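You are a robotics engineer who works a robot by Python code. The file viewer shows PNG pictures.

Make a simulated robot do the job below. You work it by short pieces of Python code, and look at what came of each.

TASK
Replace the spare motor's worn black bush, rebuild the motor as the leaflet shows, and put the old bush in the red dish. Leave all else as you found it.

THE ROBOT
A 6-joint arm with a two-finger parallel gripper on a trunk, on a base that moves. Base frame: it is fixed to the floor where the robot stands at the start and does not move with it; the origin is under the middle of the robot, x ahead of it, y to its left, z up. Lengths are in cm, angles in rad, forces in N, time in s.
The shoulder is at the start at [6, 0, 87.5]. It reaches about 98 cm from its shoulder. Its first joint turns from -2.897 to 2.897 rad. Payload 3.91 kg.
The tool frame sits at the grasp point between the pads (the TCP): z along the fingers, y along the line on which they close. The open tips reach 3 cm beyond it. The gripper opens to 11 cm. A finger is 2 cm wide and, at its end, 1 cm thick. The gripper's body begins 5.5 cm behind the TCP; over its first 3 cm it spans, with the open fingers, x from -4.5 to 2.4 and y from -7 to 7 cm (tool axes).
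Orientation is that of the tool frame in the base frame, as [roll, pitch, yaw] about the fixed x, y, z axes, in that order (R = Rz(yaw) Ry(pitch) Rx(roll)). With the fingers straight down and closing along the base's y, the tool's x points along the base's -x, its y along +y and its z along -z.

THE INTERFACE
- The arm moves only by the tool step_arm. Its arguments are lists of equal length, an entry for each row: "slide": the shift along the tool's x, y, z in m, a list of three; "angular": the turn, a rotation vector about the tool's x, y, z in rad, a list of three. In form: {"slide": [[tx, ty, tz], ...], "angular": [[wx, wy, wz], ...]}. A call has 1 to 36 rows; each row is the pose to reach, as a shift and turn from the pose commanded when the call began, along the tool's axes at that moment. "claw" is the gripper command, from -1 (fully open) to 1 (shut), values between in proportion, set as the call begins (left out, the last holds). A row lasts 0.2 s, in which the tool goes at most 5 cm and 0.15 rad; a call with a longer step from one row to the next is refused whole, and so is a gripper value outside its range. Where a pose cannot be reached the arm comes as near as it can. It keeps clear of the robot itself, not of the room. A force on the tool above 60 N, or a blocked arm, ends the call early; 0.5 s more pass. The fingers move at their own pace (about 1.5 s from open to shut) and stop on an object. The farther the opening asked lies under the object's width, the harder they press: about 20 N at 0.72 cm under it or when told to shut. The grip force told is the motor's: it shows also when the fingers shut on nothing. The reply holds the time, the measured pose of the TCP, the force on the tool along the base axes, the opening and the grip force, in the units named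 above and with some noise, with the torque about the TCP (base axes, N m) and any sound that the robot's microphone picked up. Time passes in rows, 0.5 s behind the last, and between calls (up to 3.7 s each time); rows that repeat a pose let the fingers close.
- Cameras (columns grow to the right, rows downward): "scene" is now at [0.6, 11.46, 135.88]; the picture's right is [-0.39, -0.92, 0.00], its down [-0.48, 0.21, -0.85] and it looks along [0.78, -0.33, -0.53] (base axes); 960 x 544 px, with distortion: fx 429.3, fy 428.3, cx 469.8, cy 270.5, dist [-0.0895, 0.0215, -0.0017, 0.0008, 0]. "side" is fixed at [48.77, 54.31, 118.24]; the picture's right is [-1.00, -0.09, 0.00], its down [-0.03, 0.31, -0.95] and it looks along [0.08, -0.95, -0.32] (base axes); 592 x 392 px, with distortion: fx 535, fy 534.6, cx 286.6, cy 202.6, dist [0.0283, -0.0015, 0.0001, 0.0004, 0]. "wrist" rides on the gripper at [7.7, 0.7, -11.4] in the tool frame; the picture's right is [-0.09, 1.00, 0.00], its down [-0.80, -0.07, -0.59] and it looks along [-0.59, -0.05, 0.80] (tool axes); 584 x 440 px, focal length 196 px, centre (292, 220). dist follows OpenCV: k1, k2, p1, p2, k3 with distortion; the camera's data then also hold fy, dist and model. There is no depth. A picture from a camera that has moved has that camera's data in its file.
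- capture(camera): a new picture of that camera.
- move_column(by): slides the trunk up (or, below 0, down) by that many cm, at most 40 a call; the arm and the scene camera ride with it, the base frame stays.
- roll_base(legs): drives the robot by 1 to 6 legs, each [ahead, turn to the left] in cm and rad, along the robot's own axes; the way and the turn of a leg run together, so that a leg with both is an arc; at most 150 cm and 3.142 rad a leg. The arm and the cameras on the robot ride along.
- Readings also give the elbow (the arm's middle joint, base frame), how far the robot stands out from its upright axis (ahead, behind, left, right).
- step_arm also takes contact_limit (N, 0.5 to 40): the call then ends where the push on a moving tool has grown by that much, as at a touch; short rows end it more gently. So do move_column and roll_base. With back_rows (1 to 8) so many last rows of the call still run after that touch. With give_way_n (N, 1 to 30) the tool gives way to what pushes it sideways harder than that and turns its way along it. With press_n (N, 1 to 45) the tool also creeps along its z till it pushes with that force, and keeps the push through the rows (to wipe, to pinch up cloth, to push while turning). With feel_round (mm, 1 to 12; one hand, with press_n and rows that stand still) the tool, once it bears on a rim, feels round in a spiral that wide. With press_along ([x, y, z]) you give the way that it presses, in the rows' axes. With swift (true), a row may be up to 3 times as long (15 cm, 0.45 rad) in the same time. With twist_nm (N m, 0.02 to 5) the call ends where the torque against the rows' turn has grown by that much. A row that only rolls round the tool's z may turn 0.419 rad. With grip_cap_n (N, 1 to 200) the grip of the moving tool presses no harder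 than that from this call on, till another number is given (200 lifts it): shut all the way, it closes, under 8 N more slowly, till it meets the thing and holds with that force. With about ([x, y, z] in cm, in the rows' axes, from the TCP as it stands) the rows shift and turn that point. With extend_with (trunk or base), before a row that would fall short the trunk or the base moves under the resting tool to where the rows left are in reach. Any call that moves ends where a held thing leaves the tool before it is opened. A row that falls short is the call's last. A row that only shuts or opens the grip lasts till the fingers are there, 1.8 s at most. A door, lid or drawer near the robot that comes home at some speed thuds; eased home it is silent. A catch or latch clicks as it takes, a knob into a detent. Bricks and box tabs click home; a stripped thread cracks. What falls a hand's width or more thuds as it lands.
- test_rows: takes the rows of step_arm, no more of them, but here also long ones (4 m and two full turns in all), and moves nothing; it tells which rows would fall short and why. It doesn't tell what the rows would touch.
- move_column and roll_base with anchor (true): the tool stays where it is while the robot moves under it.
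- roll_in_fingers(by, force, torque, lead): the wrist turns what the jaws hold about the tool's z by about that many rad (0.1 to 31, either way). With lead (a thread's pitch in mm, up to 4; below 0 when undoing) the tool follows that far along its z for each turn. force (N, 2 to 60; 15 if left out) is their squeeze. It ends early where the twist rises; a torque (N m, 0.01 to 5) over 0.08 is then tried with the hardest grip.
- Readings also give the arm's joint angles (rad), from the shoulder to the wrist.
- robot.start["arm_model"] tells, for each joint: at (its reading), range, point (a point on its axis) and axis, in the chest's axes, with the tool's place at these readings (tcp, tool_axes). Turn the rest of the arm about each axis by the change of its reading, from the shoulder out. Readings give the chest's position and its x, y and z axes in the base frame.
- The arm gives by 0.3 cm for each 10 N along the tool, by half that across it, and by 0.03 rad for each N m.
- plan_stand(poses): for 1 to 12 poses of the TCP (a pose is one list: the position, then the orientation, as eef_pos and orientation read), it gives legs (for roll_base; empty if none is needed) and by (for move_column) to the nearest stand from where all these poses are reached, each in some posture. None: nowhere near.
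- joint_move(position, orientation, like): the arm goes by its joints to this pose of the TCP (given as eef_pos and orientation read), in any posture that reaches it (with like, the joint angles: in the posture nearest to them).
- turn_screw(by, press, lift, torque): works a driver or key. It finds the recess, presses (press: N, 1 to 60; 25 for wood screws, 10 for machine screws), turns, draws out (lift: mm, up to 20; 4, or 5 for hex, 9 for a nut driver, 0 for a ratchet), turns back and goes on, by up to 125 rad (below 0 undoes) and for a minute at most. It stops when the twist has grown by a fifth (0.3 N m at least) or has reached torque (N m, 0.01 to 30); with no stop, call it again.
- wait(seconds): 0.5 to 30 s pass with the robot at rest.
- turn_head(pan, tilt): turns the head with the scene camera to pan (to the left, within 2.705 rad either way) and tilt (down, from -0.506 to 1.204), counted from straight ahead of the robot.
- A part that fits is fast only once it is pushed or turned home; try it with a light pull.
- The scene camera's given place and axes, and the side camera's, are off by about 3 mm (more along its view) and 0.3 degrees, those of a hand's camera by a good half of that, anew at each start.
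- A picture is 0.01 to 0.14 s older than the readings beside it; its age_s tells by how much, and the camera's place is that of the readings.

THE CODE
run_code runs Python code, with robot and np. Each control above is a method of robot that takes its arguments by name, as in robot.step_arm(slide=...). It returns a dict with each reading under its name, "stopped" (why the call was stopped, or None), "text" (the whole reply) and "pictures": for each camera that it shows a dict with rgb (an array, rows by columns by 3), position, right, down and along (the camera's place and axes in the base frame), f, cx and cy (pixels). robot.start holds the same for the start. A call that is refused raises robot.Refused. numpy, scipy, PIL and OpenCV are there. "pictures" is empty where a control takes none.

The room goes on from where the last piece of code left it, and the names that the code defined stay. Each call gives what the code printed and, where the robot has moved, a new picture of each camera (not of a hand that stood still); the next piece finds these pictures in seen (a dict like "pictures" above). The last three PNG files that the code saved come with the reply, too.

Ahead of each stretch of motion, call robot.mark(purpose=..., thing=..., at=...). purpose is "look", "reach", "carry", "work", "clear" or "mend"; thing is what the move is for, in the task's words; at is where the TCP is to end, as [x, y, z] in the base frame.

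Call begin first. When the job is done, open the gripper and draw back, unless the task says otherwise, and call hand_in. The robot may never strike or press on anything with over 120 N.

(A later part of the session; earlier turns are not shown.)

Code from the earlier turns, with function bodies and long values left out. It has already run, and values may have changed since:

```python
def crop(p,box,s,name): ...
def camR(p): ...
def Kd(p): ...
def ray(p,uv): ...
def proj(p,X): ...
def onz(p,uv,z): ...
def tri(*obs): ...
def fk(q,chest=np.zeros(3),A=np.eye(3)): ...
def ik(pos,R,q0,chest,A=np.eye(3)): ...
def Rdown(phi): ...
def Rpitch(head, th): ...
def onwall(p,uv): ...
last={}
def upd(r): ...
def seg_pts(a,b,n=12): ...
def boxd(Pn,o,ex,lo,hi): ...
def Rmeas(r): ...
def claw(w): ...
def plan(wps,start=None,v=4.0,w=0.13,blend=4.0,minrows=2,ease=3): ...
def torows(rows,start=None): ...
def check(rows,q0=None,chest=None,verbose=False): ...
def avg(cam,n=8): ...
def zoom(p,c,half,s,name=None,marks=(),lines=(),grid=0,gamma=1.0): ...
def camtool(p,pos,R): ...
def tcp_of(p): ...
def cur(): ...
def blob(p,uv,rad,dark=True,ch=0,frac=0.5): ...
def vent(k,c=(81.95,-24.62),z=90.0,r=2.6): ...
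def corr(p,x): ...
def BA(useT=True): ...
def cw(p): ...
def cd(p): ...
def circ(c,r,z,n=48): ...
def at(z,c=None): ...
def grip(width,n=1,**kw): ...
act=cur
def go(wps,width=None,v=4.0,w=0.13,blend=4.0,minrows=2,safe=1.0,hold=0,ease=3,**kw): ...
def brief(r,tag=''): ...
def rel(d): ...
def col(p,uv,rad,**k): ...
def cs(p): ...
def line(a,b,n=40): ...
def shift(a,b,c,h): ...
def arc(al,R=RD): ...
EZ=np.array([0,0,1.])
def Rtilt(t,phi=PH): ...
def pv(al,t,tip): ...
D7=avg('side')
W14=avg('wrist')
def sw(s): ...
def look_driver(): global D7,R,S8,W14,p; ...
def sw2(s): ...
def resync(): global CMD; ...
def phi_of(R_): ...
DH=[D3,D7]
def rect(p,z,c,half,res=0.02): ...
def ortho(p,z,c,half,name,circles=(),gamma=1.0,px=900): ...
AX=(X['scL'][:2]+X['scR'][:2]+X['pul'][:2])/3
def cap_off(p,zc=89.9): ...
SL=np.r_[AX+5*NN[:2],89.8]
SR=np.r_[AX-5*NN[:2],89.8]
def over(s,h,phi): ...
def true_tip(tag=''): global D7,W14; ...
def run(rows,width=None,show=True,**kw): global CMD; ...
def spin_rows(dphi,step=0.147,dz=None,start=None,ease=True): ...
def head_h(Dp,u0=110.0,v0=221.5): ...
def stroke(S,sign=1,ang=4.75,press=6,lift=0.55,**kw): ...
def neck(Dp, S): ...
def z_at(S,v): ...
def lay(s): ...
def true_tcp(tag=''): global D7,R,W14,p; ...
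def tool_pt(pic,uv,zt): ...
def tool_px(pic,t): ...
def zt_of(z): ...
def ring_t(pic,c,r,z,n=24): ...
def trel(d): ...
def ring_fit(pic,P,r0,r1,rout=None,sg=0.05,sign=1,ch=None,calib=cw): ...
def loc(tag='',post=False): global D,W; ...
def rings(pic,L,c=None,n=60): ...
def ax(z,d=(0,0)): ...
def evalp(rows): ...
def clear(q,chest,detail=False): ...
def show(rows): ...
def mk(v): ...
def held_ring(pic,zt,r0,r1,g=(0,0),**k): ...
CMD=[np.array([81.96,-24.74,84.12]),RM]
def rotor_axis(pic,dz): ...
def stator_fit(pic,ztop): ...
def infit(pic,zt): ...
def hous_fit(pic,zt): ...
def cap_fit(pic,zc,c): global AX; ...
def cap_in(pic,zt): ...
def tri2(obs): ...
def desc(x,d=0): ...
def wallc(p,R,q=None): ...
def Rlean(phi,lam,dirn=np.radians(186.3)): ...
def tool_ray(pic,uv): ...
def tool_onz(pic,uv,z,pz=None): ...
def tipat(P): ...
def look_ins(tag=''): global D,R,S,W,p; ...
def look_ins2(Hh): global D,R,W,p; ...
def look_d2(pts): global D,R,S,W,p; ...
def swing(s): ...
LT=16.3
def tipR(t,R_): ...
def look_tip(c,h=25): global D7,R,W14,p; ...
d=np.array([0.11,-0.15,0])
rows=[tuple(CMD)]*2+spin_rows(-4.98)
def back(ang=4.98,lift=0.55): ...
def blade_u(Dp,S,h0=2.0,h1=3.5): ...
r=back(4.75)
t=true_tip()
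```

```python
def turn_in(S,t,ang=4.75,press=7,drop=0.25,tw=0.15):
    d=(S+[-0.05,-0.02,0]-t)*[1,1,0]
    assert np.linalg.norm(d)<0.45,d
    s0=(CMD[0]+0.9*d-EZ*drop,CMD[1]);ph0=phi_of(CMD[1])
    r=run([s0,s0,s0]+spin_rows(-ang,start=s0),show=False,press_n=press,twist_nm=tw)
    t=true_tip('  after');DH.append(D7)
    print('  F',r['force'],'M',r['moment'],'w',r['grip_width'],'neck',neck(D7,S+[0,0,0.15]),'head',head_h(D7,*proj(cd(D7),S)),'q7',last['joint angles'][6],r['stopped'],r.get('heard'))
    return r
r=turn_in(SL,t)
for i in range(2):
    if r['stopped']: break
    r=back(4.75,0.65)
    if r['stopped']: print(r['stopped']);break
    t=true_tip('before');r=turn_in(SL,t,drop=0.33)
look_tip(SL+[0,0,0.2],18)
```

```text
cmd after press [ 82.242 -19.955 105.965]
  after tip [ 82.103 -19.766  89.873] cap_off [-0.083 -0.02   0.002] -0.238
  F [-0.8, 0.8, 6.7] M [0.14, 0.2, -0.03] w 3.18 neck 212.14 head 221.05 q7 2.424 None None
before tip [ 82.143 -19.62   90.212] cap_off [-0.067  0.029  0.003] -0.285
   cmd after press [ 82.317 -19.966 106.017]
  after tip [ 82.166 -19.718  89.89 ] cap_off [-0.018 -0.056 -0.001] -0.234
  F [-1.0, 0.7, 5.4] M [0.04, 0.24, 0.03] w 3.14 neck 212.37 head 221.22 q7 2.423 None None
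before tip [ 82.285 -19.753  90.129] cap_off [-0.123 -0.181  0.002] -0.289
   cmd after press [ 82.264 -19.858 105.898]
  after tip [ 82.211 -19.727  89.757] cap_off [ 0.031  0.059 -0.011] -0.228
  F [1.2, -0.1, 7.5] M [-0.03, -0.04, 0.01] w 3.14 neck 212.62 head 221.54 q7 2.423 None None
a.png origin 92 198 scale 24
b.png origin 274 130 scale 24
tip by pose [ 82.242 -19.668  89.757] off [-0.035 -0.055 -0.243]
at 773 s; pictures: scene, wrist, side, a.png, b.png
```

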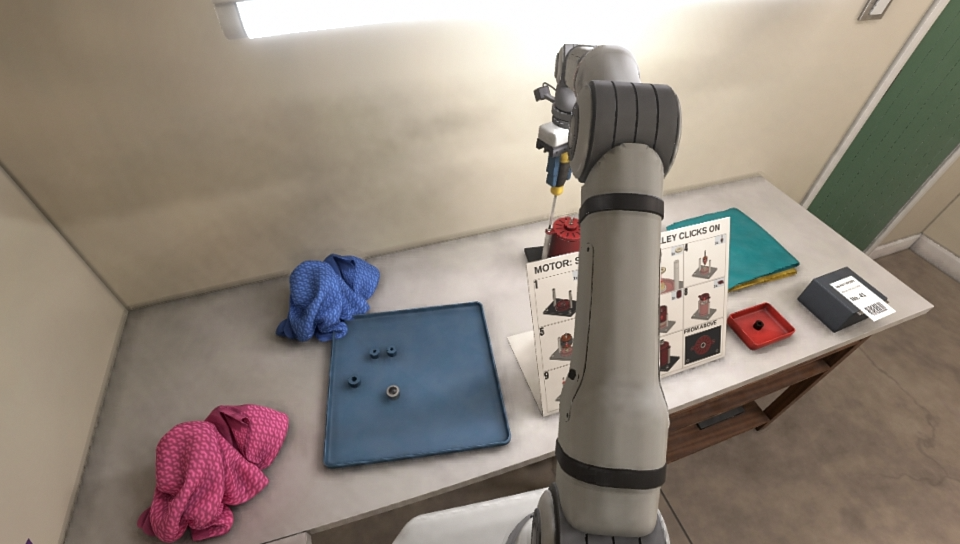

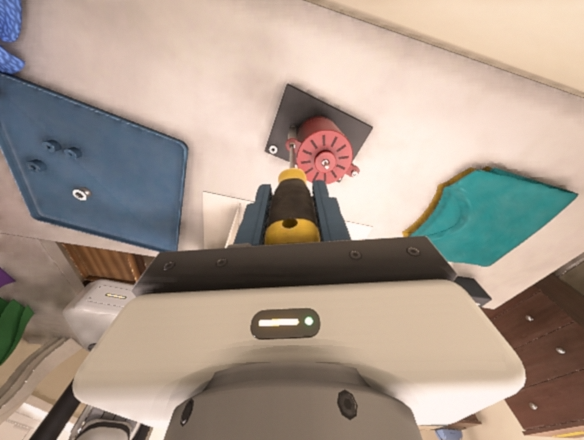

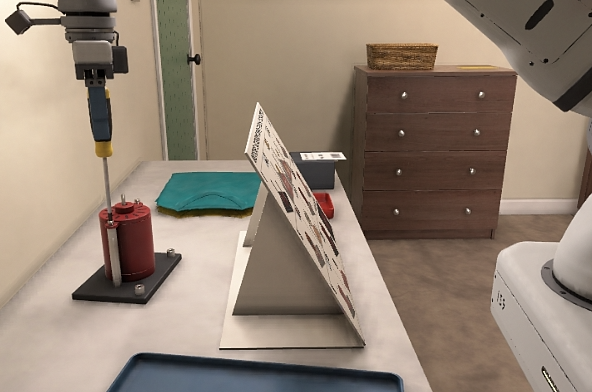

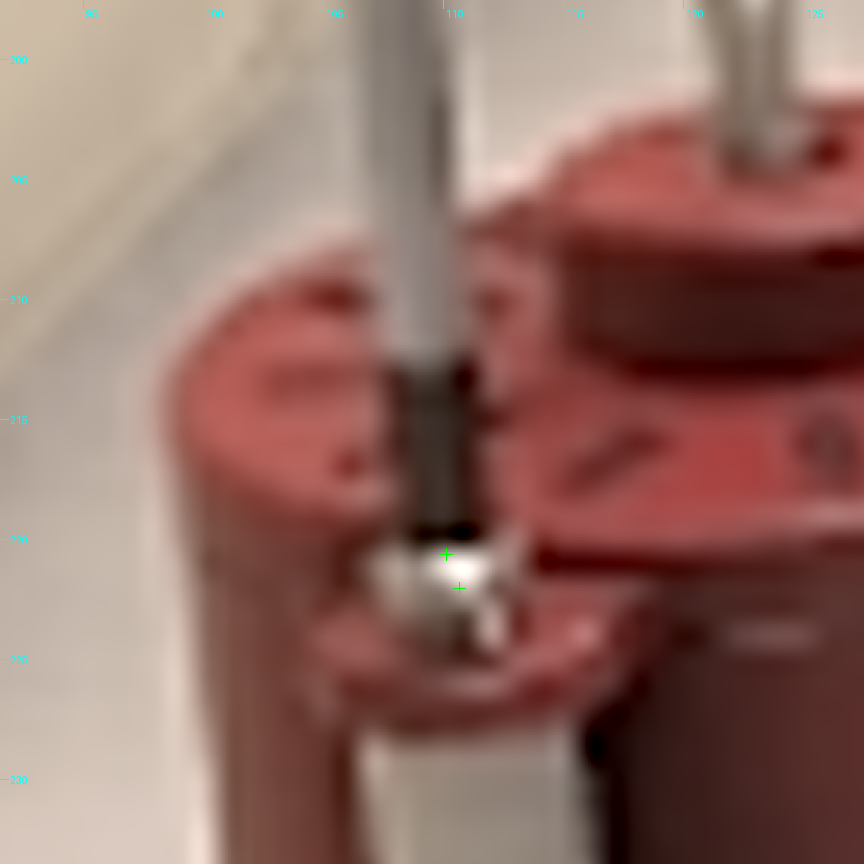

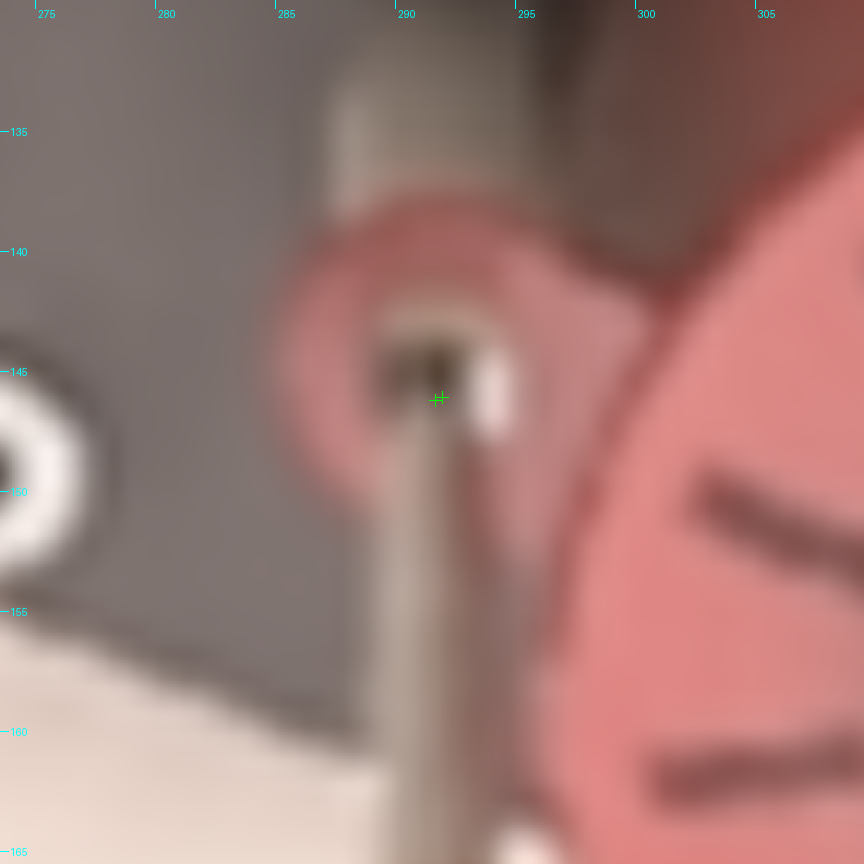

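```python
for i in range(3):
    r=back(4.75,0.65)
    if r['stopped']: print(r['stopped']);break
    t=true_tip('before');r=turn_in(SL,t,drop=0.33,press=9,tw=0.13)
    if r['stopped']: break
brief(r);look_tip(SL+[0,0,0.1],18)
```

```text
before tip [ 82.173 -19.674  90.166] cap_off [ 0.122 -0.046  0.005] -0.287
   cmd after press [ 82.312 -19.82  105.818]
  after tip [ 82.196 -19.714  89.736] cap_off [-0.016  0.004 -0.009] -0.229
  F [-1.0, 0.8, 7.0] M [0.07, 0.21, 0.02] w 3.14 neck 212.91 head 221.71 q7 2.424 None None
before tip [ 82.193 -19.53   89.907] cap_off [-0.012 -0.211  0.   ] -0.29
   cmd after press [ 82.342 -19.913 105.818]
  after tip [ 82.173 -19.667  89.768] cap_off [ 0.012  0.009 -0.004] -0.233
  F [-1.4, 0.7, 7.7] M [0.16, 0.28, 0.03] w 3.13 neck 213.38 head 221.92 q7 2.421 None None
before tip [ 82.275 -19.614  89.943] cap_off [-0.09  -0.01   0.003] -0.292
   cmd after press [ 82.299 -19.93  105.641]
  after tip [ 82.144 -19.685  89.573] cap_off [0.04  0.019 0.   ] -0.234
  F [0.6, 1.0, 7.5] M [0.1, 0.06, 0.03] w 3.13 neck 213.63 head 222.27 q7 2.414 None None
 time_s: 810.0 | eef_pos: [82.21, -19.85, 105.86] | orientation: [-3.134, -0.009, 0.422] | force: [0.6, 1.0, 7.5] | moment: [0.1, 0.06, 0.03] | grip_width: 3.13 | grip_force: 19.9 | chest position: [11.31, -0.01, 107.85]
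a.png origin 92 198 scale 24
b.png origin 274 130 scale 24
tip by pose [ 82.184 -19.666  89.573] off [-0.092 -0.053 -0.327]
at 810 s; pictures: scene, wrist, side, a.png, b.png
```

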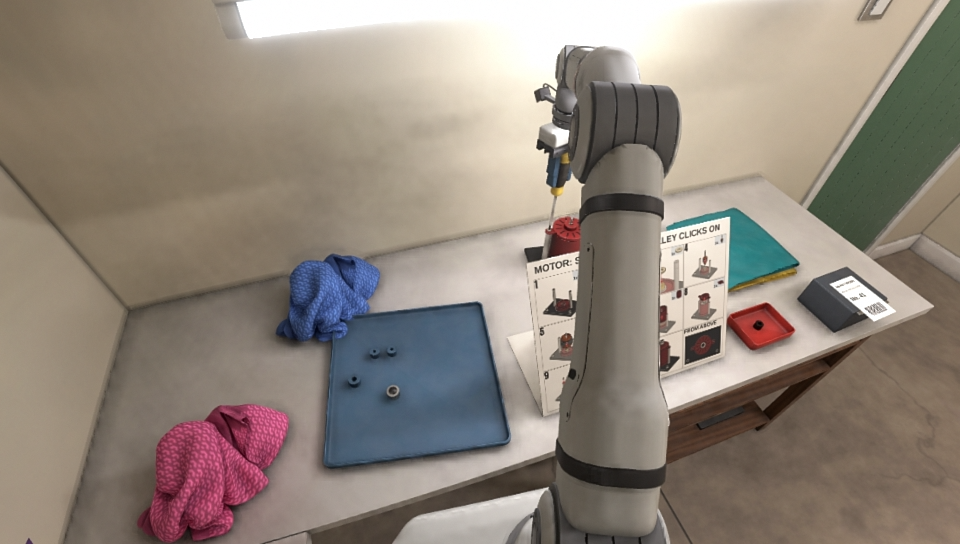

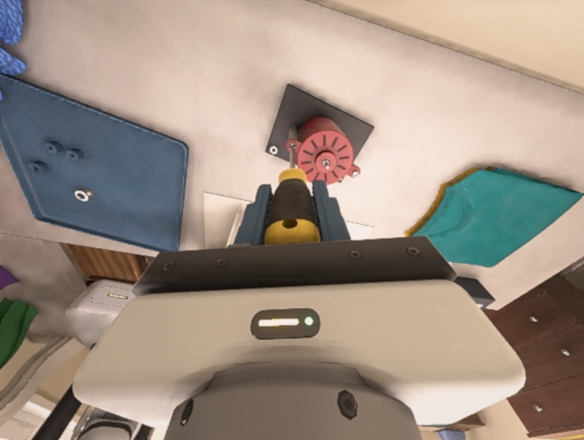

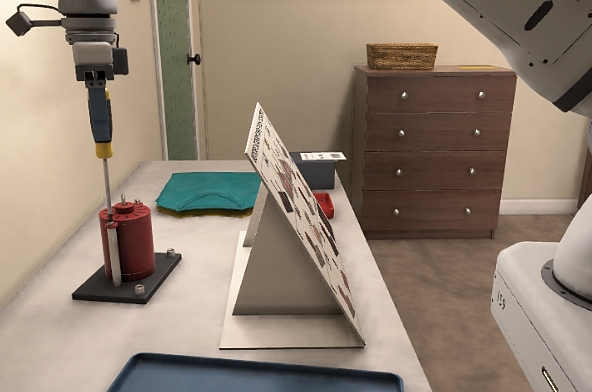

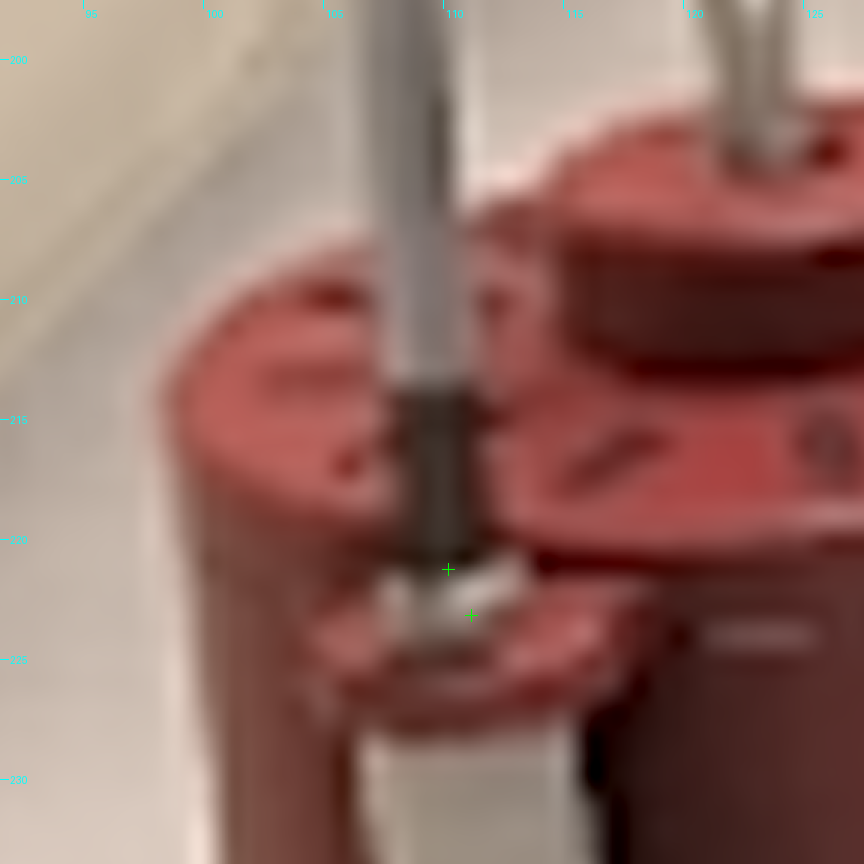

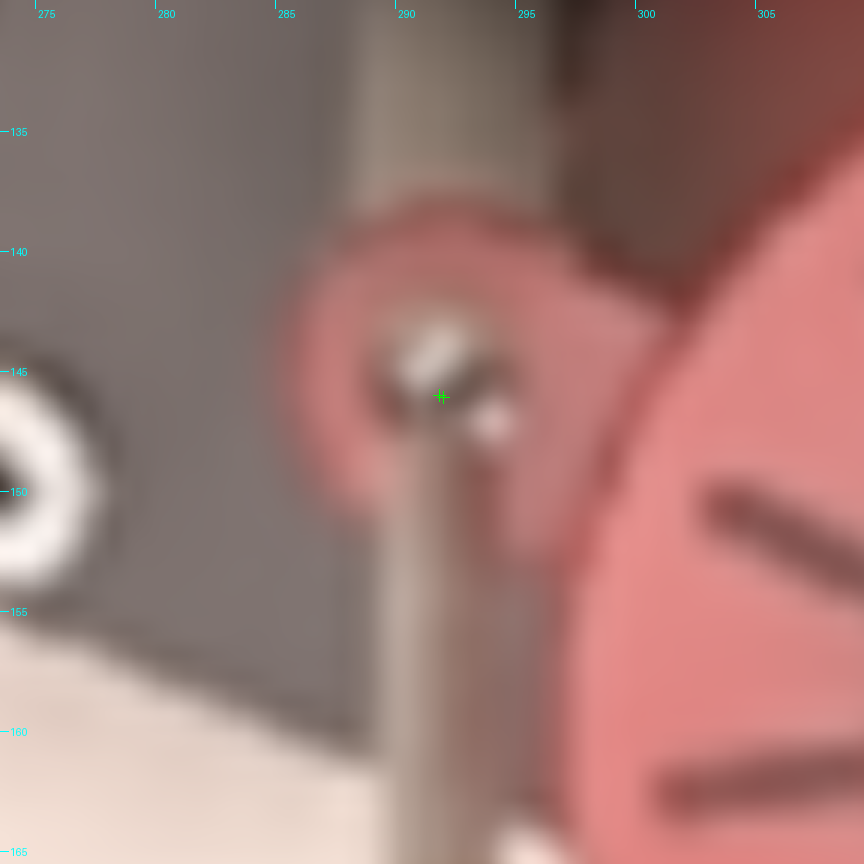

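```python
def turn_tight(S,t,ang=3.2,press=12,drop=0.33,tw=0.25,step=0.1):
    d=(S+[-0.05,-0.02,0]-t)*[1,1,0]
    assert np.linalg.norm(d)<0.45,d
    s0=(CMD[0]+0.9*d-EZ*drop,CMD[1]);ph0=phi_of(CMD[1])
    r=run([s0,s0,s0]+spin_rows(-ang,start=s0,step=step),show=True,press_n=press,twist_nm=tw)
    t=true_tip('  after');DH.append(D7)
    print('  turned',(ph0-phi_of(act()[1]))%(2*np.pi),'neck',neck(D7,S+[0,0,0.15]),'head',head_h(D7,*proj(cd(D7),S)),'q7',last['joint angles'][6])
    return r
r=back(4.75,0.65);t=true_tip('before');r=turn_tight(SL,t)
look_tip(SL+[0,0,0.1],18);zoom(W14,(292,195),(40,55),7,'c.png',grid=10,gamma=0.7)
```

```text
before tip [ 82.302 -19.663  89.98 ] cap_off [-0.044 -0.152  0.001] -0.285
 time_s: 821.8 | eef_pos: [82.18, -19.78, 105.88] | orientation: [3.14, 0.002, 2.825] | force: [-0.9, -0.3, 0.6] | moment: [0.03, 0.05, 0.03] | grip_width: 3.14 | grip_force: 20.2 | chest position: [11.4, -0.04, 107.83] | stopped in row 28: the torque grew by the amount asked; the commanded pose is now the measured one
   act [ 82.268 -19.835 106.036] act-cmd [0.036 0.068 0.075] [-0.001 -0.004  0.858]
   (command reset to the measured pose) stopped in row 28: the torque grew by the amount asked; the commanded pose is now the measured one
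  after tip [ 82.341 -19.655  89.736] cap_off [-0.007 -0.162  0.   ] -0.223
  turned 2.342063653879062 neck 213.77 head 222.35 q7 0.017
a.png origin 92 198 scale 24
b.png origin 274 130 scale 24
tip by pose [ 82.335 -19.817  89.736] off [ 0.058 -0.204 -0.164]
c.png origin 252 140 scale 7
at 822 s; pictures: scene, wrist, side, a.png, b.png, c.png
```

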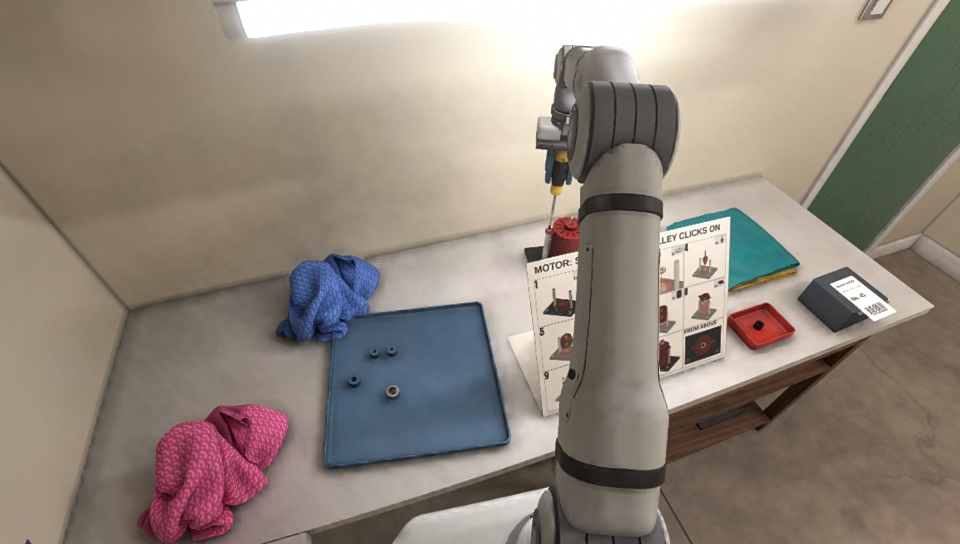

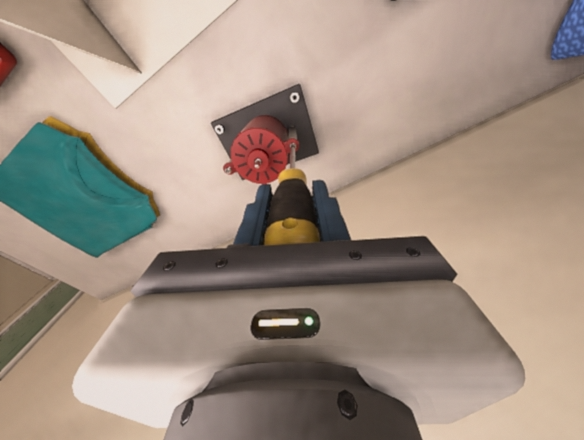

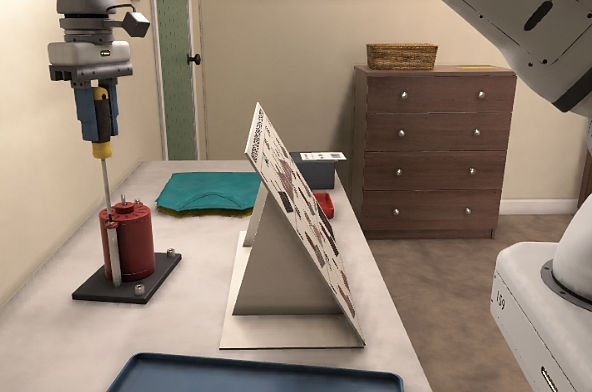

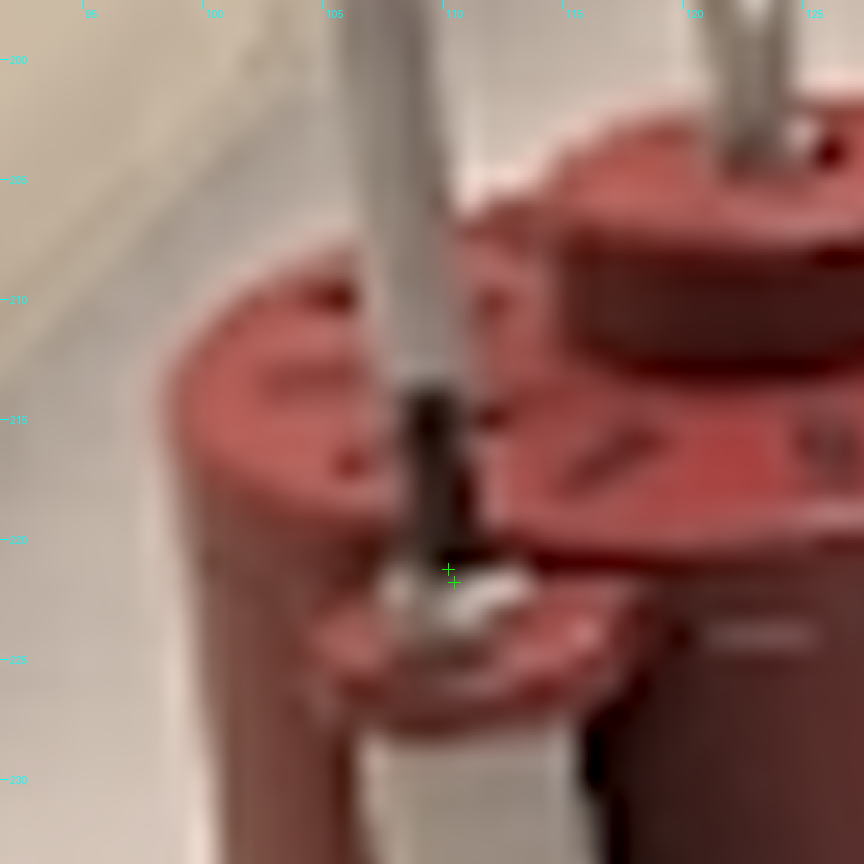

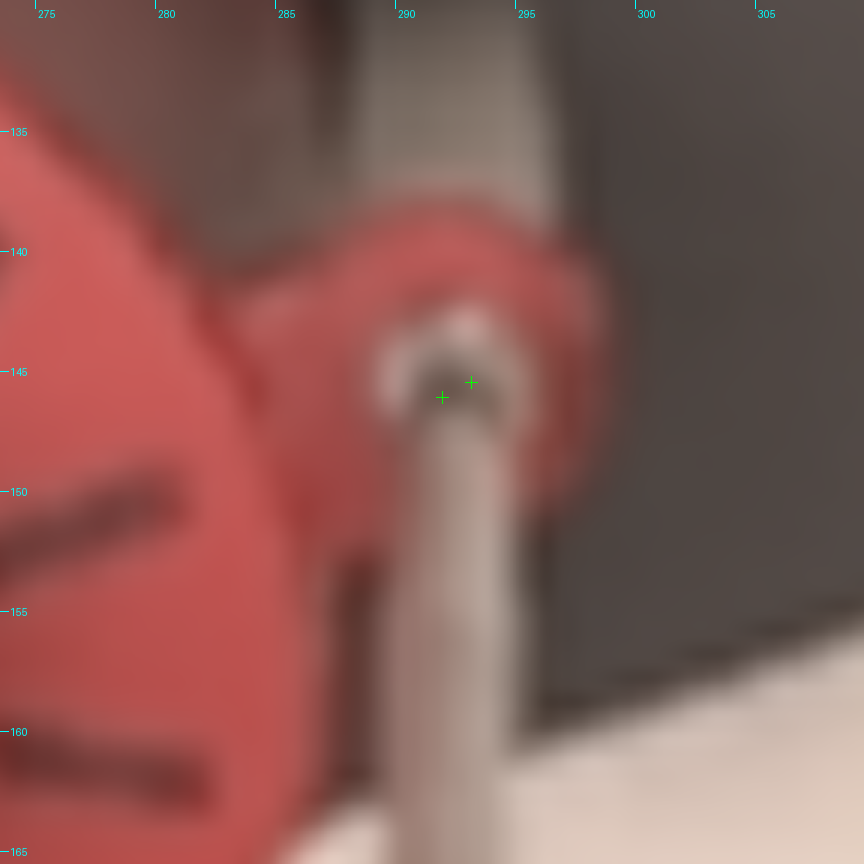

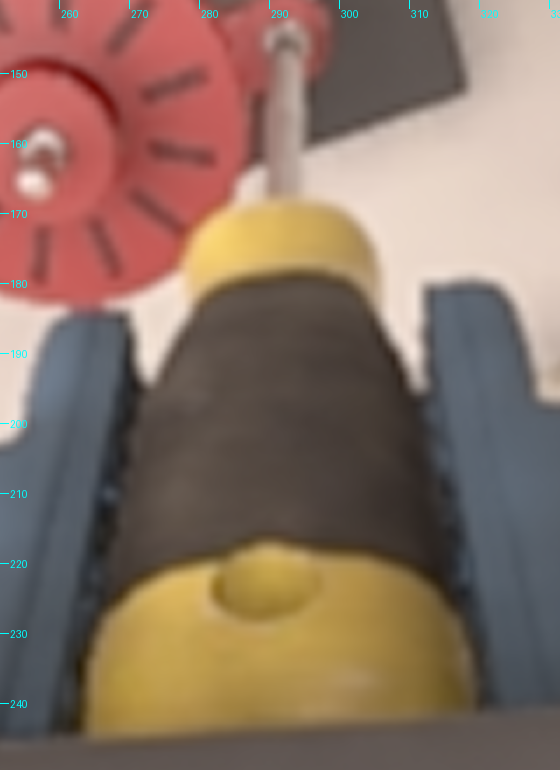

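```python
ph0=phi_of(act()[1])
r=run([tuple(CMD)]*4+spin_rows(-0.6,step=0.025),press_n=12,twist_nm=0.3)
t=true_tip('after');print('turned',ph0-phi_of(act()[1]),'neck',neck(D7,SL+[0,0,0.15]),'head',head_h(D7,*proj(cd(D7),SL)))
zoom(W14,(292,195),(40,55),7,'c.png',grid=10,gamma=0.7)
```

```text
time_s: 825.3 | eef_pos: [82.21, -19.74, 105.88] | orientation: [-3.139, -0.002, 2.694] | force: [-0.7, 0.5, 0.4] | moment: [-0.01, 0.14, 0.07] | grip_width: 3.14 | grip_force: 19.9 | chest position: [11.4, -0.04, 107.83] | stopped in row 11: the torque grew by the amount asked; the commanded pose is now the measured one
   act [ 82.17  -19.904 105.895] act-cmd [-0.055 -0.138 -0.063] [-0.     0.004  0.468]
   (command reset to the measured pose) stopped in row 11: the torque grew by the amount asked; the commanded pose is now the measured one
after tip [ 82.381 -19.714  89.595] cap_off [-0.204 -0.199 -0.   ] -0.211
turned 0.1320316564649624 neck 213.81 head 222.19
c.png origin 252 140 scale 7
at 825 s; pictures: scene, wrist, side, c.png
```

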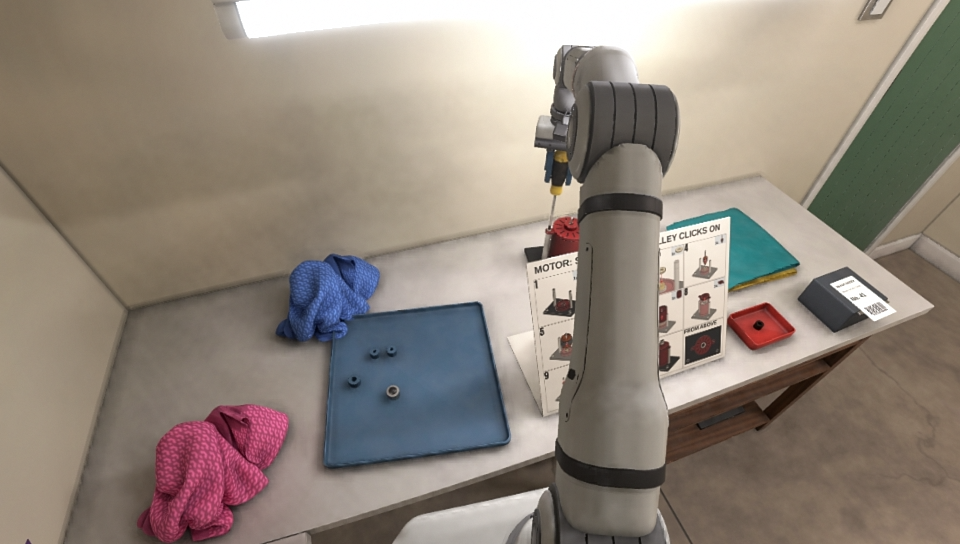

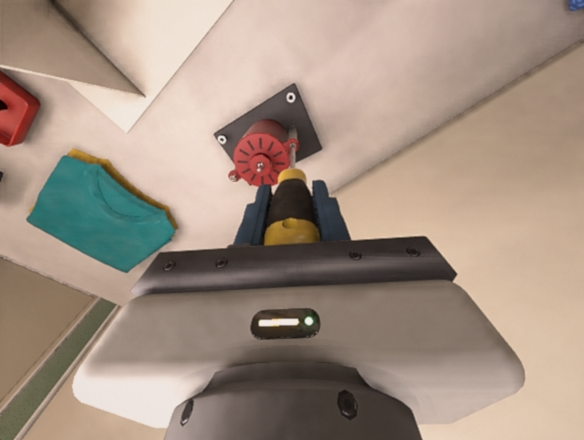

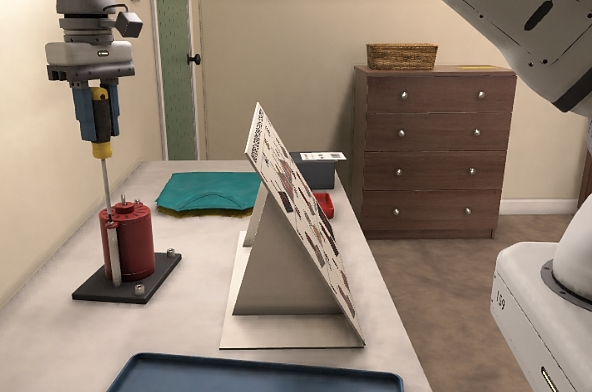

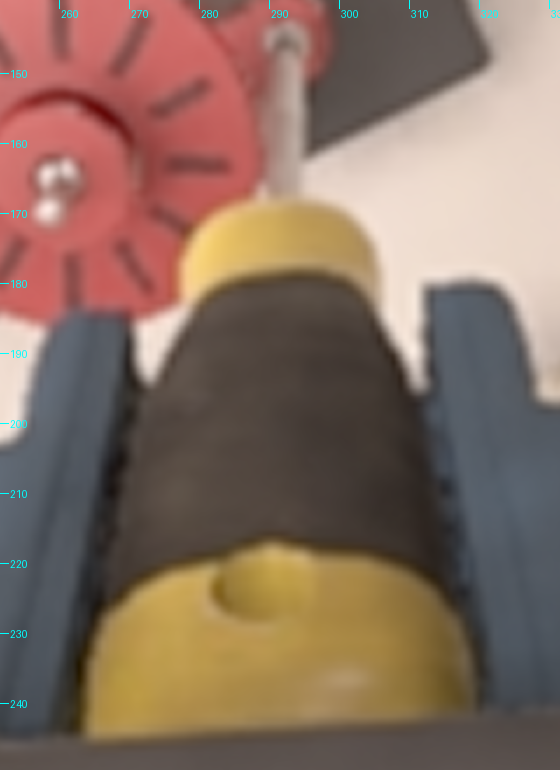

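```python
robot.mark(purpose='carry',thing='screwdriver to the far screw',at=(SR+[0,0,17.4]).tolist())
ph=phi_of(CMD[1])%(2*np.pi);PS=5.35
wps=[rel([0,0,1.4]),over(np.r_[AX,89.8]+[-2.2,2.5,0],1.9,ph+(PS-ph)*0.33),over(np.r_[AX,89.8]+[-2.4,-2.3,0],1.9,ph+(PS-ph)*0.7),over(SR+[0.06,-0.25,0],1.1,PS)]
rows=plan(wps,start=CMD,v=1.2,w=0.2,blend=0.8,ease=2);m=check(rows);print(m);assert min(m['leaflet'],m['lamp'],m['wall'])>2
r=run(rows+[rows[-1]],swift=True)
look_tip(SR+[0,0,0.4],18);t=true_tip();print(t-SR,head_h(D7,*proj(cd(D7),SL)))
```

```text
{'leaflet': 14.5, 'lamp': 3.85, 'shelf': 9.9, 'wall': 9.06, 'err': 0.0, 'dq': 0.2, 'q4max': 1.11, 'q7': (-2.64, 0.15), 'n': 17}
 time_s: 829.1 | eef_pos: [81.8, -29.64, 107.19] | orientation: [-3.14, 0.0, -0.937] | force: [-0.3, -1.0, -1.7] | moment: [0.03, 0.02, 0.01] | grip_width: 3.14 | grip_force: 19.9 | chest position: [11.43, -0.05, 107.85]
   act [ 81.863 -29.481 107.279] act-cmd [0.067 0.368 0.079] [ 0.002  0.001 -0.003]
a.png origin 118 177 scale 24
b.png origin 274 130 scale 24
tip by pose [ 81.851 -29.442  90.979] off [0.116 0.156 0.779]
 tip [ 81.884 -29.502  90.979] cap_off [-0.033  0.059  0.007] -0.117
[0.148 0.096 1.179] 222.23
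at 829 s; pictures: scene, wrist, side, a.png, b.png
```

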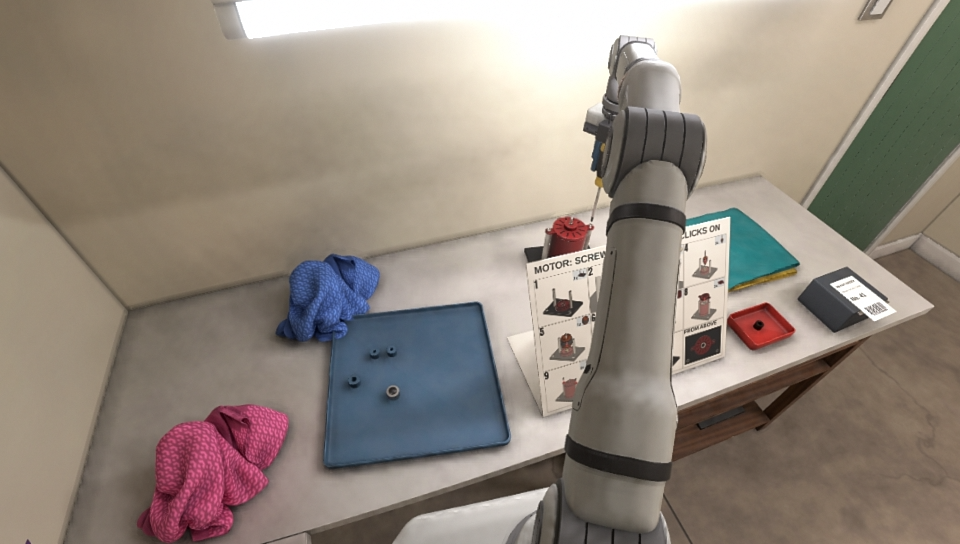

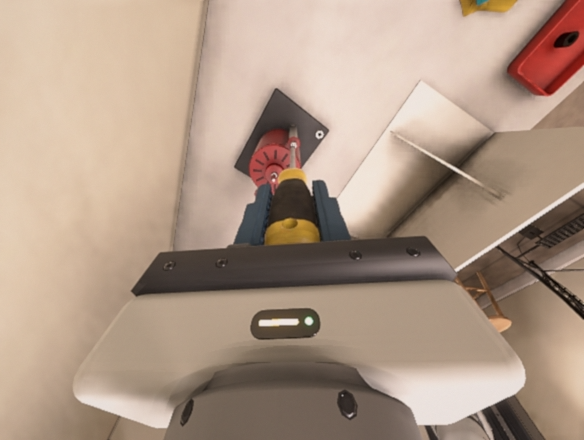

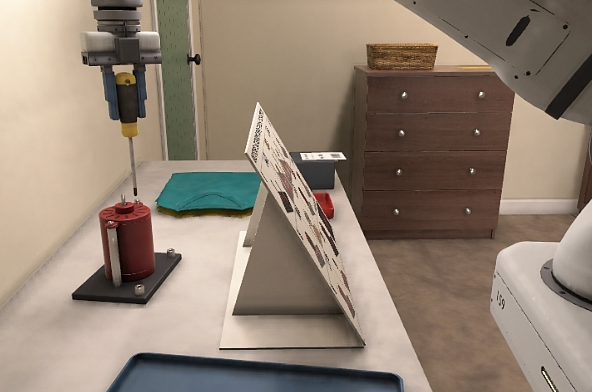

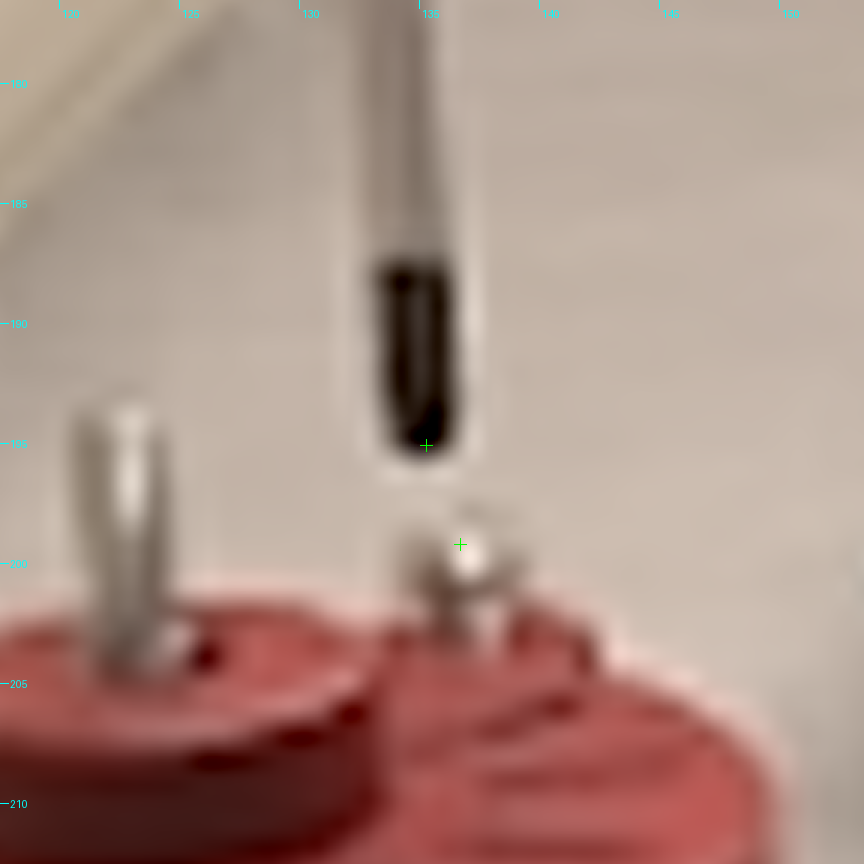

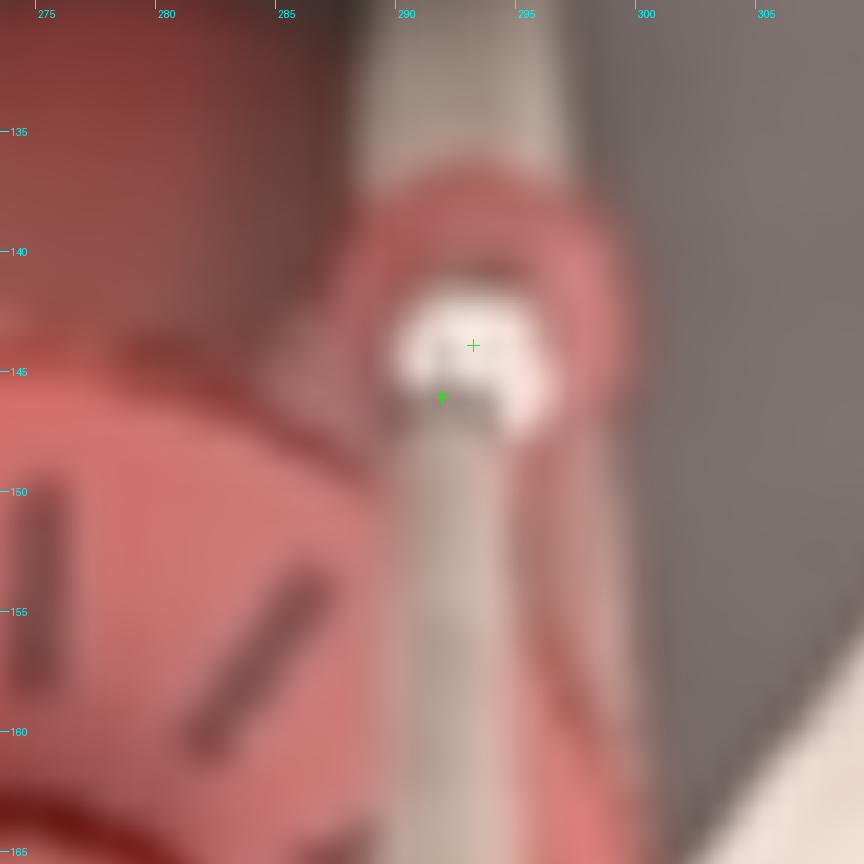

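```python
robot.mark(purpose='work',thing='tighten the far screw',at=(SR+[0,0,LT-0.15]).tolist())
d=np.array([-0.17,-0.09,0])
r=go([rel(d+[0,0,-0.3]),rel(d+[0,0,-1.4])],v=0.15,ease=1,blend=0.1,contact_limit=4)
t=true_tip();print(t-SR,neck(D7,SR+[0,0,0.2]))
if np.linalg.norm((t-SR)[:2])<0.17:
    r=run([tuple(CMD)]*2+spin_rows(-4.9),press_n=6,twist_nm=0.2)
    t=true_tip();print(t-SR,'neck',neck(D7,SR+[0,0,0.2]))
look_tip(SR+[0,0,0.3],18)
```

```text
{'leaflet': 14.78, 'lamp': 7.15, 'shelf': 13.34, 'wall': 9.32, 'err': 0.0, 'dq': 0.01, 'q4max': 0.86, 'q7': (-2.64, -2.64), 'n': 11}
 time_s: 831.2 | eef_pos: [81.69, -29.71, 106.59] | orientation: [3.141, 0.0, -0.931] | force: [0.3, -0.2, 1.1] | moment: [-0.02, -0.05, -0.03] | grip_width: 3.14 | grip_force: 20.1 | chest position: [11.43, -0.05, 107.85] | stopped in row 8: the force on the tool changed by as much as was asked; the commanded pose now lies on the row's line, as far along as the tool got
   act [ 81.544 -29.687 106.535] act-cmd [-0.082  0.251  0.735] [0.001 0.001 0.004]
   cmd on line [ 81.626 -29.938 106.564]
 tip [ 81.591 -29.64   90.235] cap_off [-0.068 -0.024 -0.015] -0.121
[-0.145 -0.042  0.435] 189.31
 time_s: 839.1 | eef_pos: [81.55, -29.79, 106.23] | orientation: [-3.135, -0.005, 0.447] | force: [-0.1, 2.0, 5.6] | moment: [0.29, 0.02, 0.01] | grip_width: 3.14 | grip_force: 19.8 | chest position: [11.4, -0.02, 107.85]
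   act [ 81.626 -29.705 106.261] act-cmd [-0.     0.233 -0.303] [ 0.007  0.001 -0.003]
   cmd after press [ 81.626 -29.938 106.077]
 tip [ 81.613 -29.586  89.961] cap_off [-0.005 -0.011 -0.002] -0.266
[-0.123  0.012  0.161] neck 192.33
a.png origin 118 177 scale 24
b.png origin 274 130 scale 24
tip by pose [ 81.608 -29.597  89.961] off [-0.128  0.001 -0.139]
at 839 s; pictures: scene, wrist, side, a.png, b.png
```

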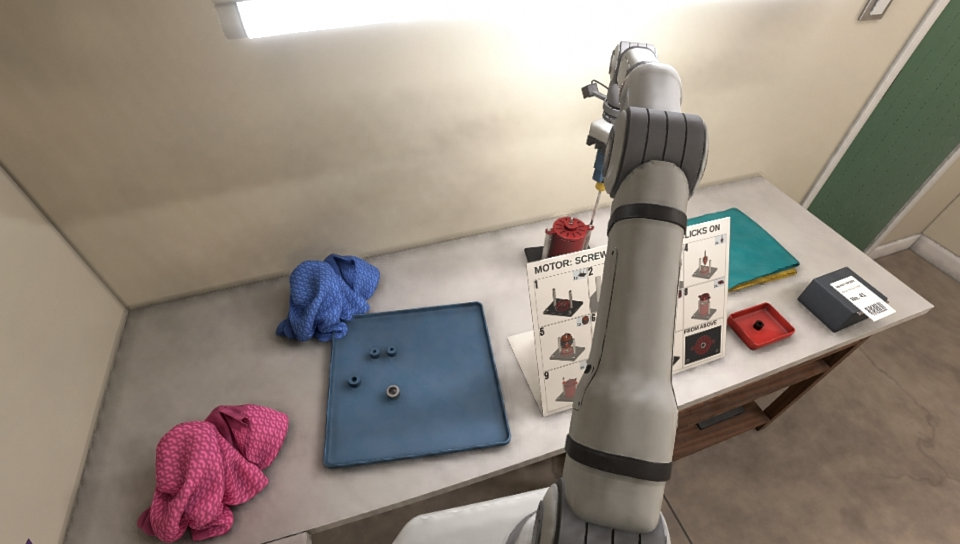

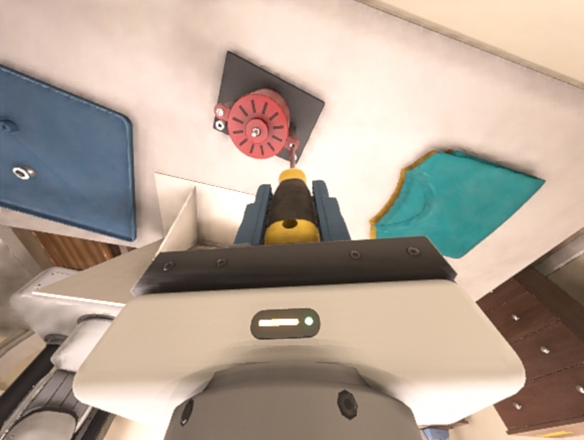

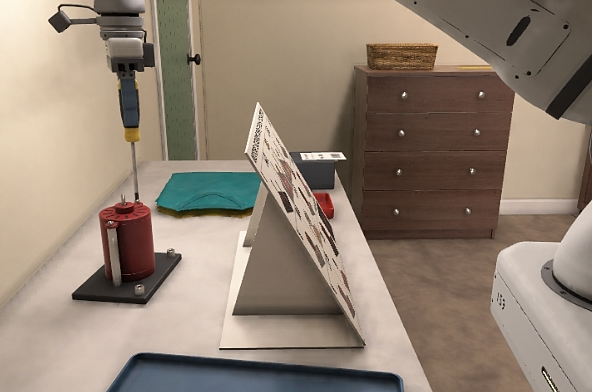

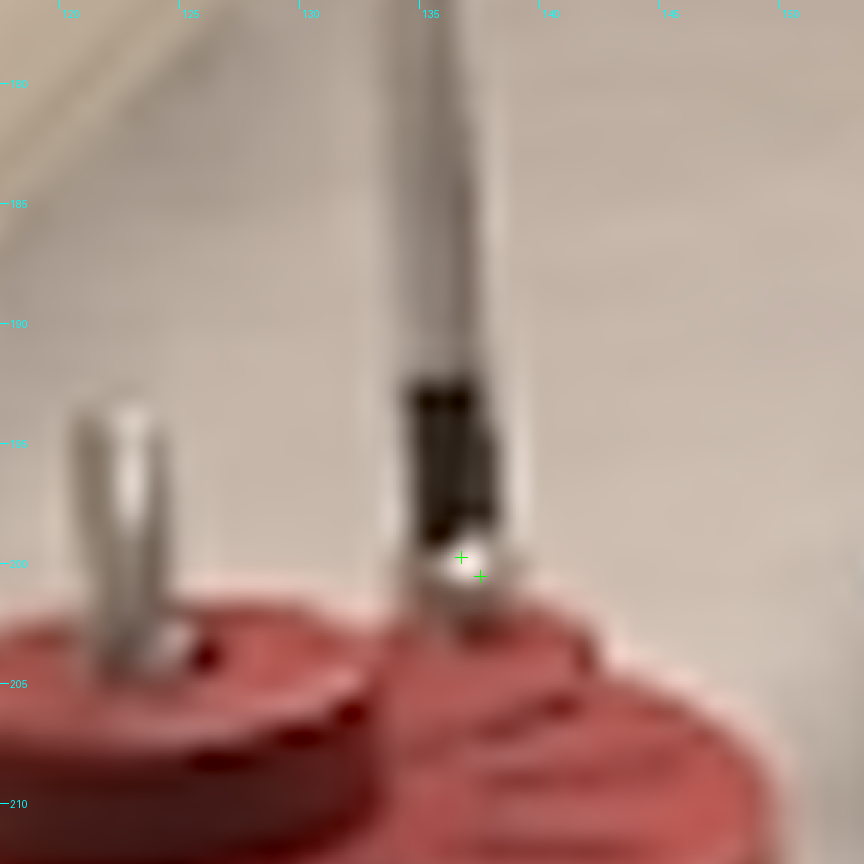

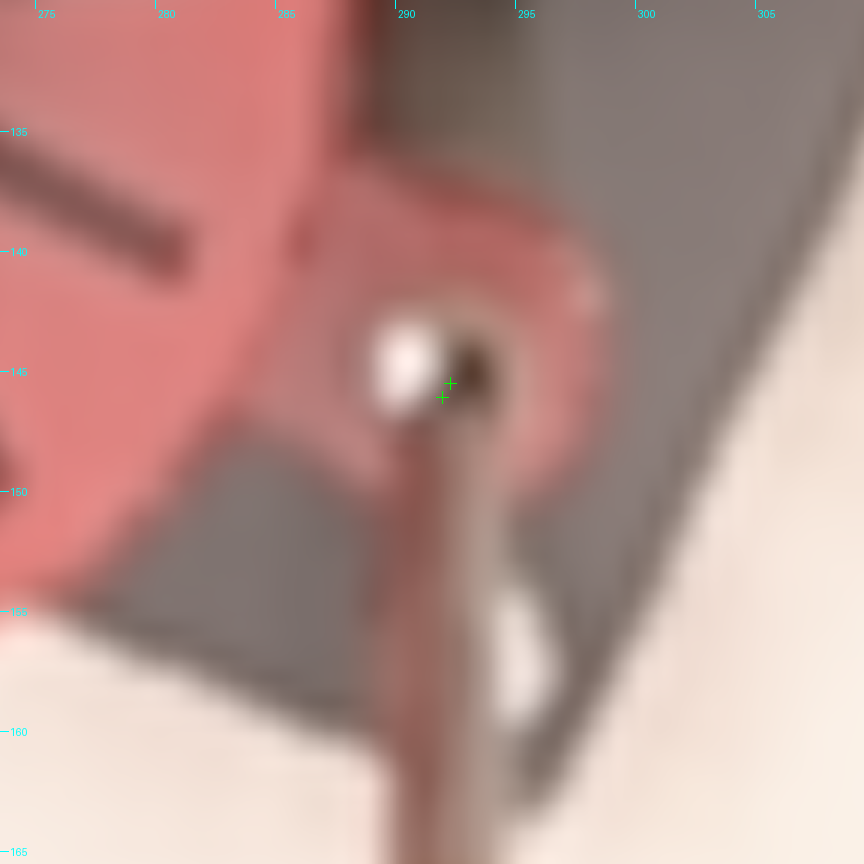

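```python
tipT=np.array([0.09,0.0,16.3]);nk=192.33
for i in range(5):
    r=back(4.75,0.65)
    if r['stopped']: print(r['stopped']);break
    t=true_tip('before');r=turn_in(SR+[0.03,0.04,0],t,drop=0.33,press=8,tw=0.15)
    n2=neck(D7,SR+[0,0,0.15])
    if r['stopped'] or n2<nk+0.05: break
    nk=n2
brief(r);look_tip(SR+[0,0,0.1],18)
```

```text
before tip [ 81.811 -29.652  90.316] cap_off [ 0.006 -0.251 -0.015] -0.088
   cmd after press [ 81.539 -29.871 105.962]
  after tip [ 81.684 -29.554  89.895] cap_off [-0.105 -0.077  0.001] -0.265
  F [-0.3, 2.4, 8.5] M [0.26, 0.09, 0.01] w 3.14 neck 192.48 head 198.48 q7 2.255 None None
before tip [ 81.78  -29.57   90.103] cap_off [ 0.007 -0.166 -0.014] -0.094
   cmd after press [ 81.482 -29.879 105.962]
  after tip [ 81.624 -29.569  89.86 ] cap_off [-0.093 -0.104 -0.008] -0.266
  F [-1.2, 1.4, 7.1] M [0.19, 0.15, -0.01] w 3.14 neck 192.72 head 198.56 q7 2.258 None None
before tip [ 81.817 -29.587  90.093] cap_off [-0.107 -0.113 -0.012] -0.091
   cmd after press [ 81.39  -29.871 105.87 ]
  after tip [ 81.677 -29.543  89.807] cap_off [-0.037  0.061 -0.002] -0.264
  F [0.0, 0.5, 6.1] M [0.02, 0.05, -0.01] w 3.15 neck 193.24 head 198.59 q7 2.253 None None
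before tip [ 81.718 -29.537  89.954] cap_off [-0.041 -0.103 -0.012] -0.09
   cmd after press [ 81.388 -29.908 105.775]
  after tip [ 81.675 -29.563  89.72 ] cap_off [ 0.    -0.045 -0.001] -0.268
  F [0.6, -0.5, 7.0] M [0.06, 0.02, 0.0] w 3.15 neck 193.49 head 198.62 q7 2.257 None None
before tip [ 81.783 -29.673  90.059] cap_off [-0.098 -0.108 -0.018] -0.088
   cmd after press [ 81.327 -29.822 105.666]
  after tip [ 81.635 -29.559  89.632] cap_off [-0.111  0.036 -0.005] -0.273
  F [0.1, 1.1, 7.5] M [0.09, 0.09, 0.0] w 3.15 neck 193.67 head 198.49 q7 2.251 None None
 time_s: 900.2 | eef_pos: [81.56, -29.67, 105.85] | orientation: [3.141, -0.005, 0.454] | force: [0.1, 1.1, 7.5] | moment: [0.09, 0.09, 0.0] | grip_width: 3.15 | grip_force: 19.7 | chest position: [11.38, -0.03, 107.85]
a.png origin 118 178 scale 24
b.png origin 274 130 scale 24
tip by pose [ 81.524 -29.523  89.632] off [-0.212  0.075 -0.268]
at 900 s; pictures: scene, wrist, side, a.png, b.png
```

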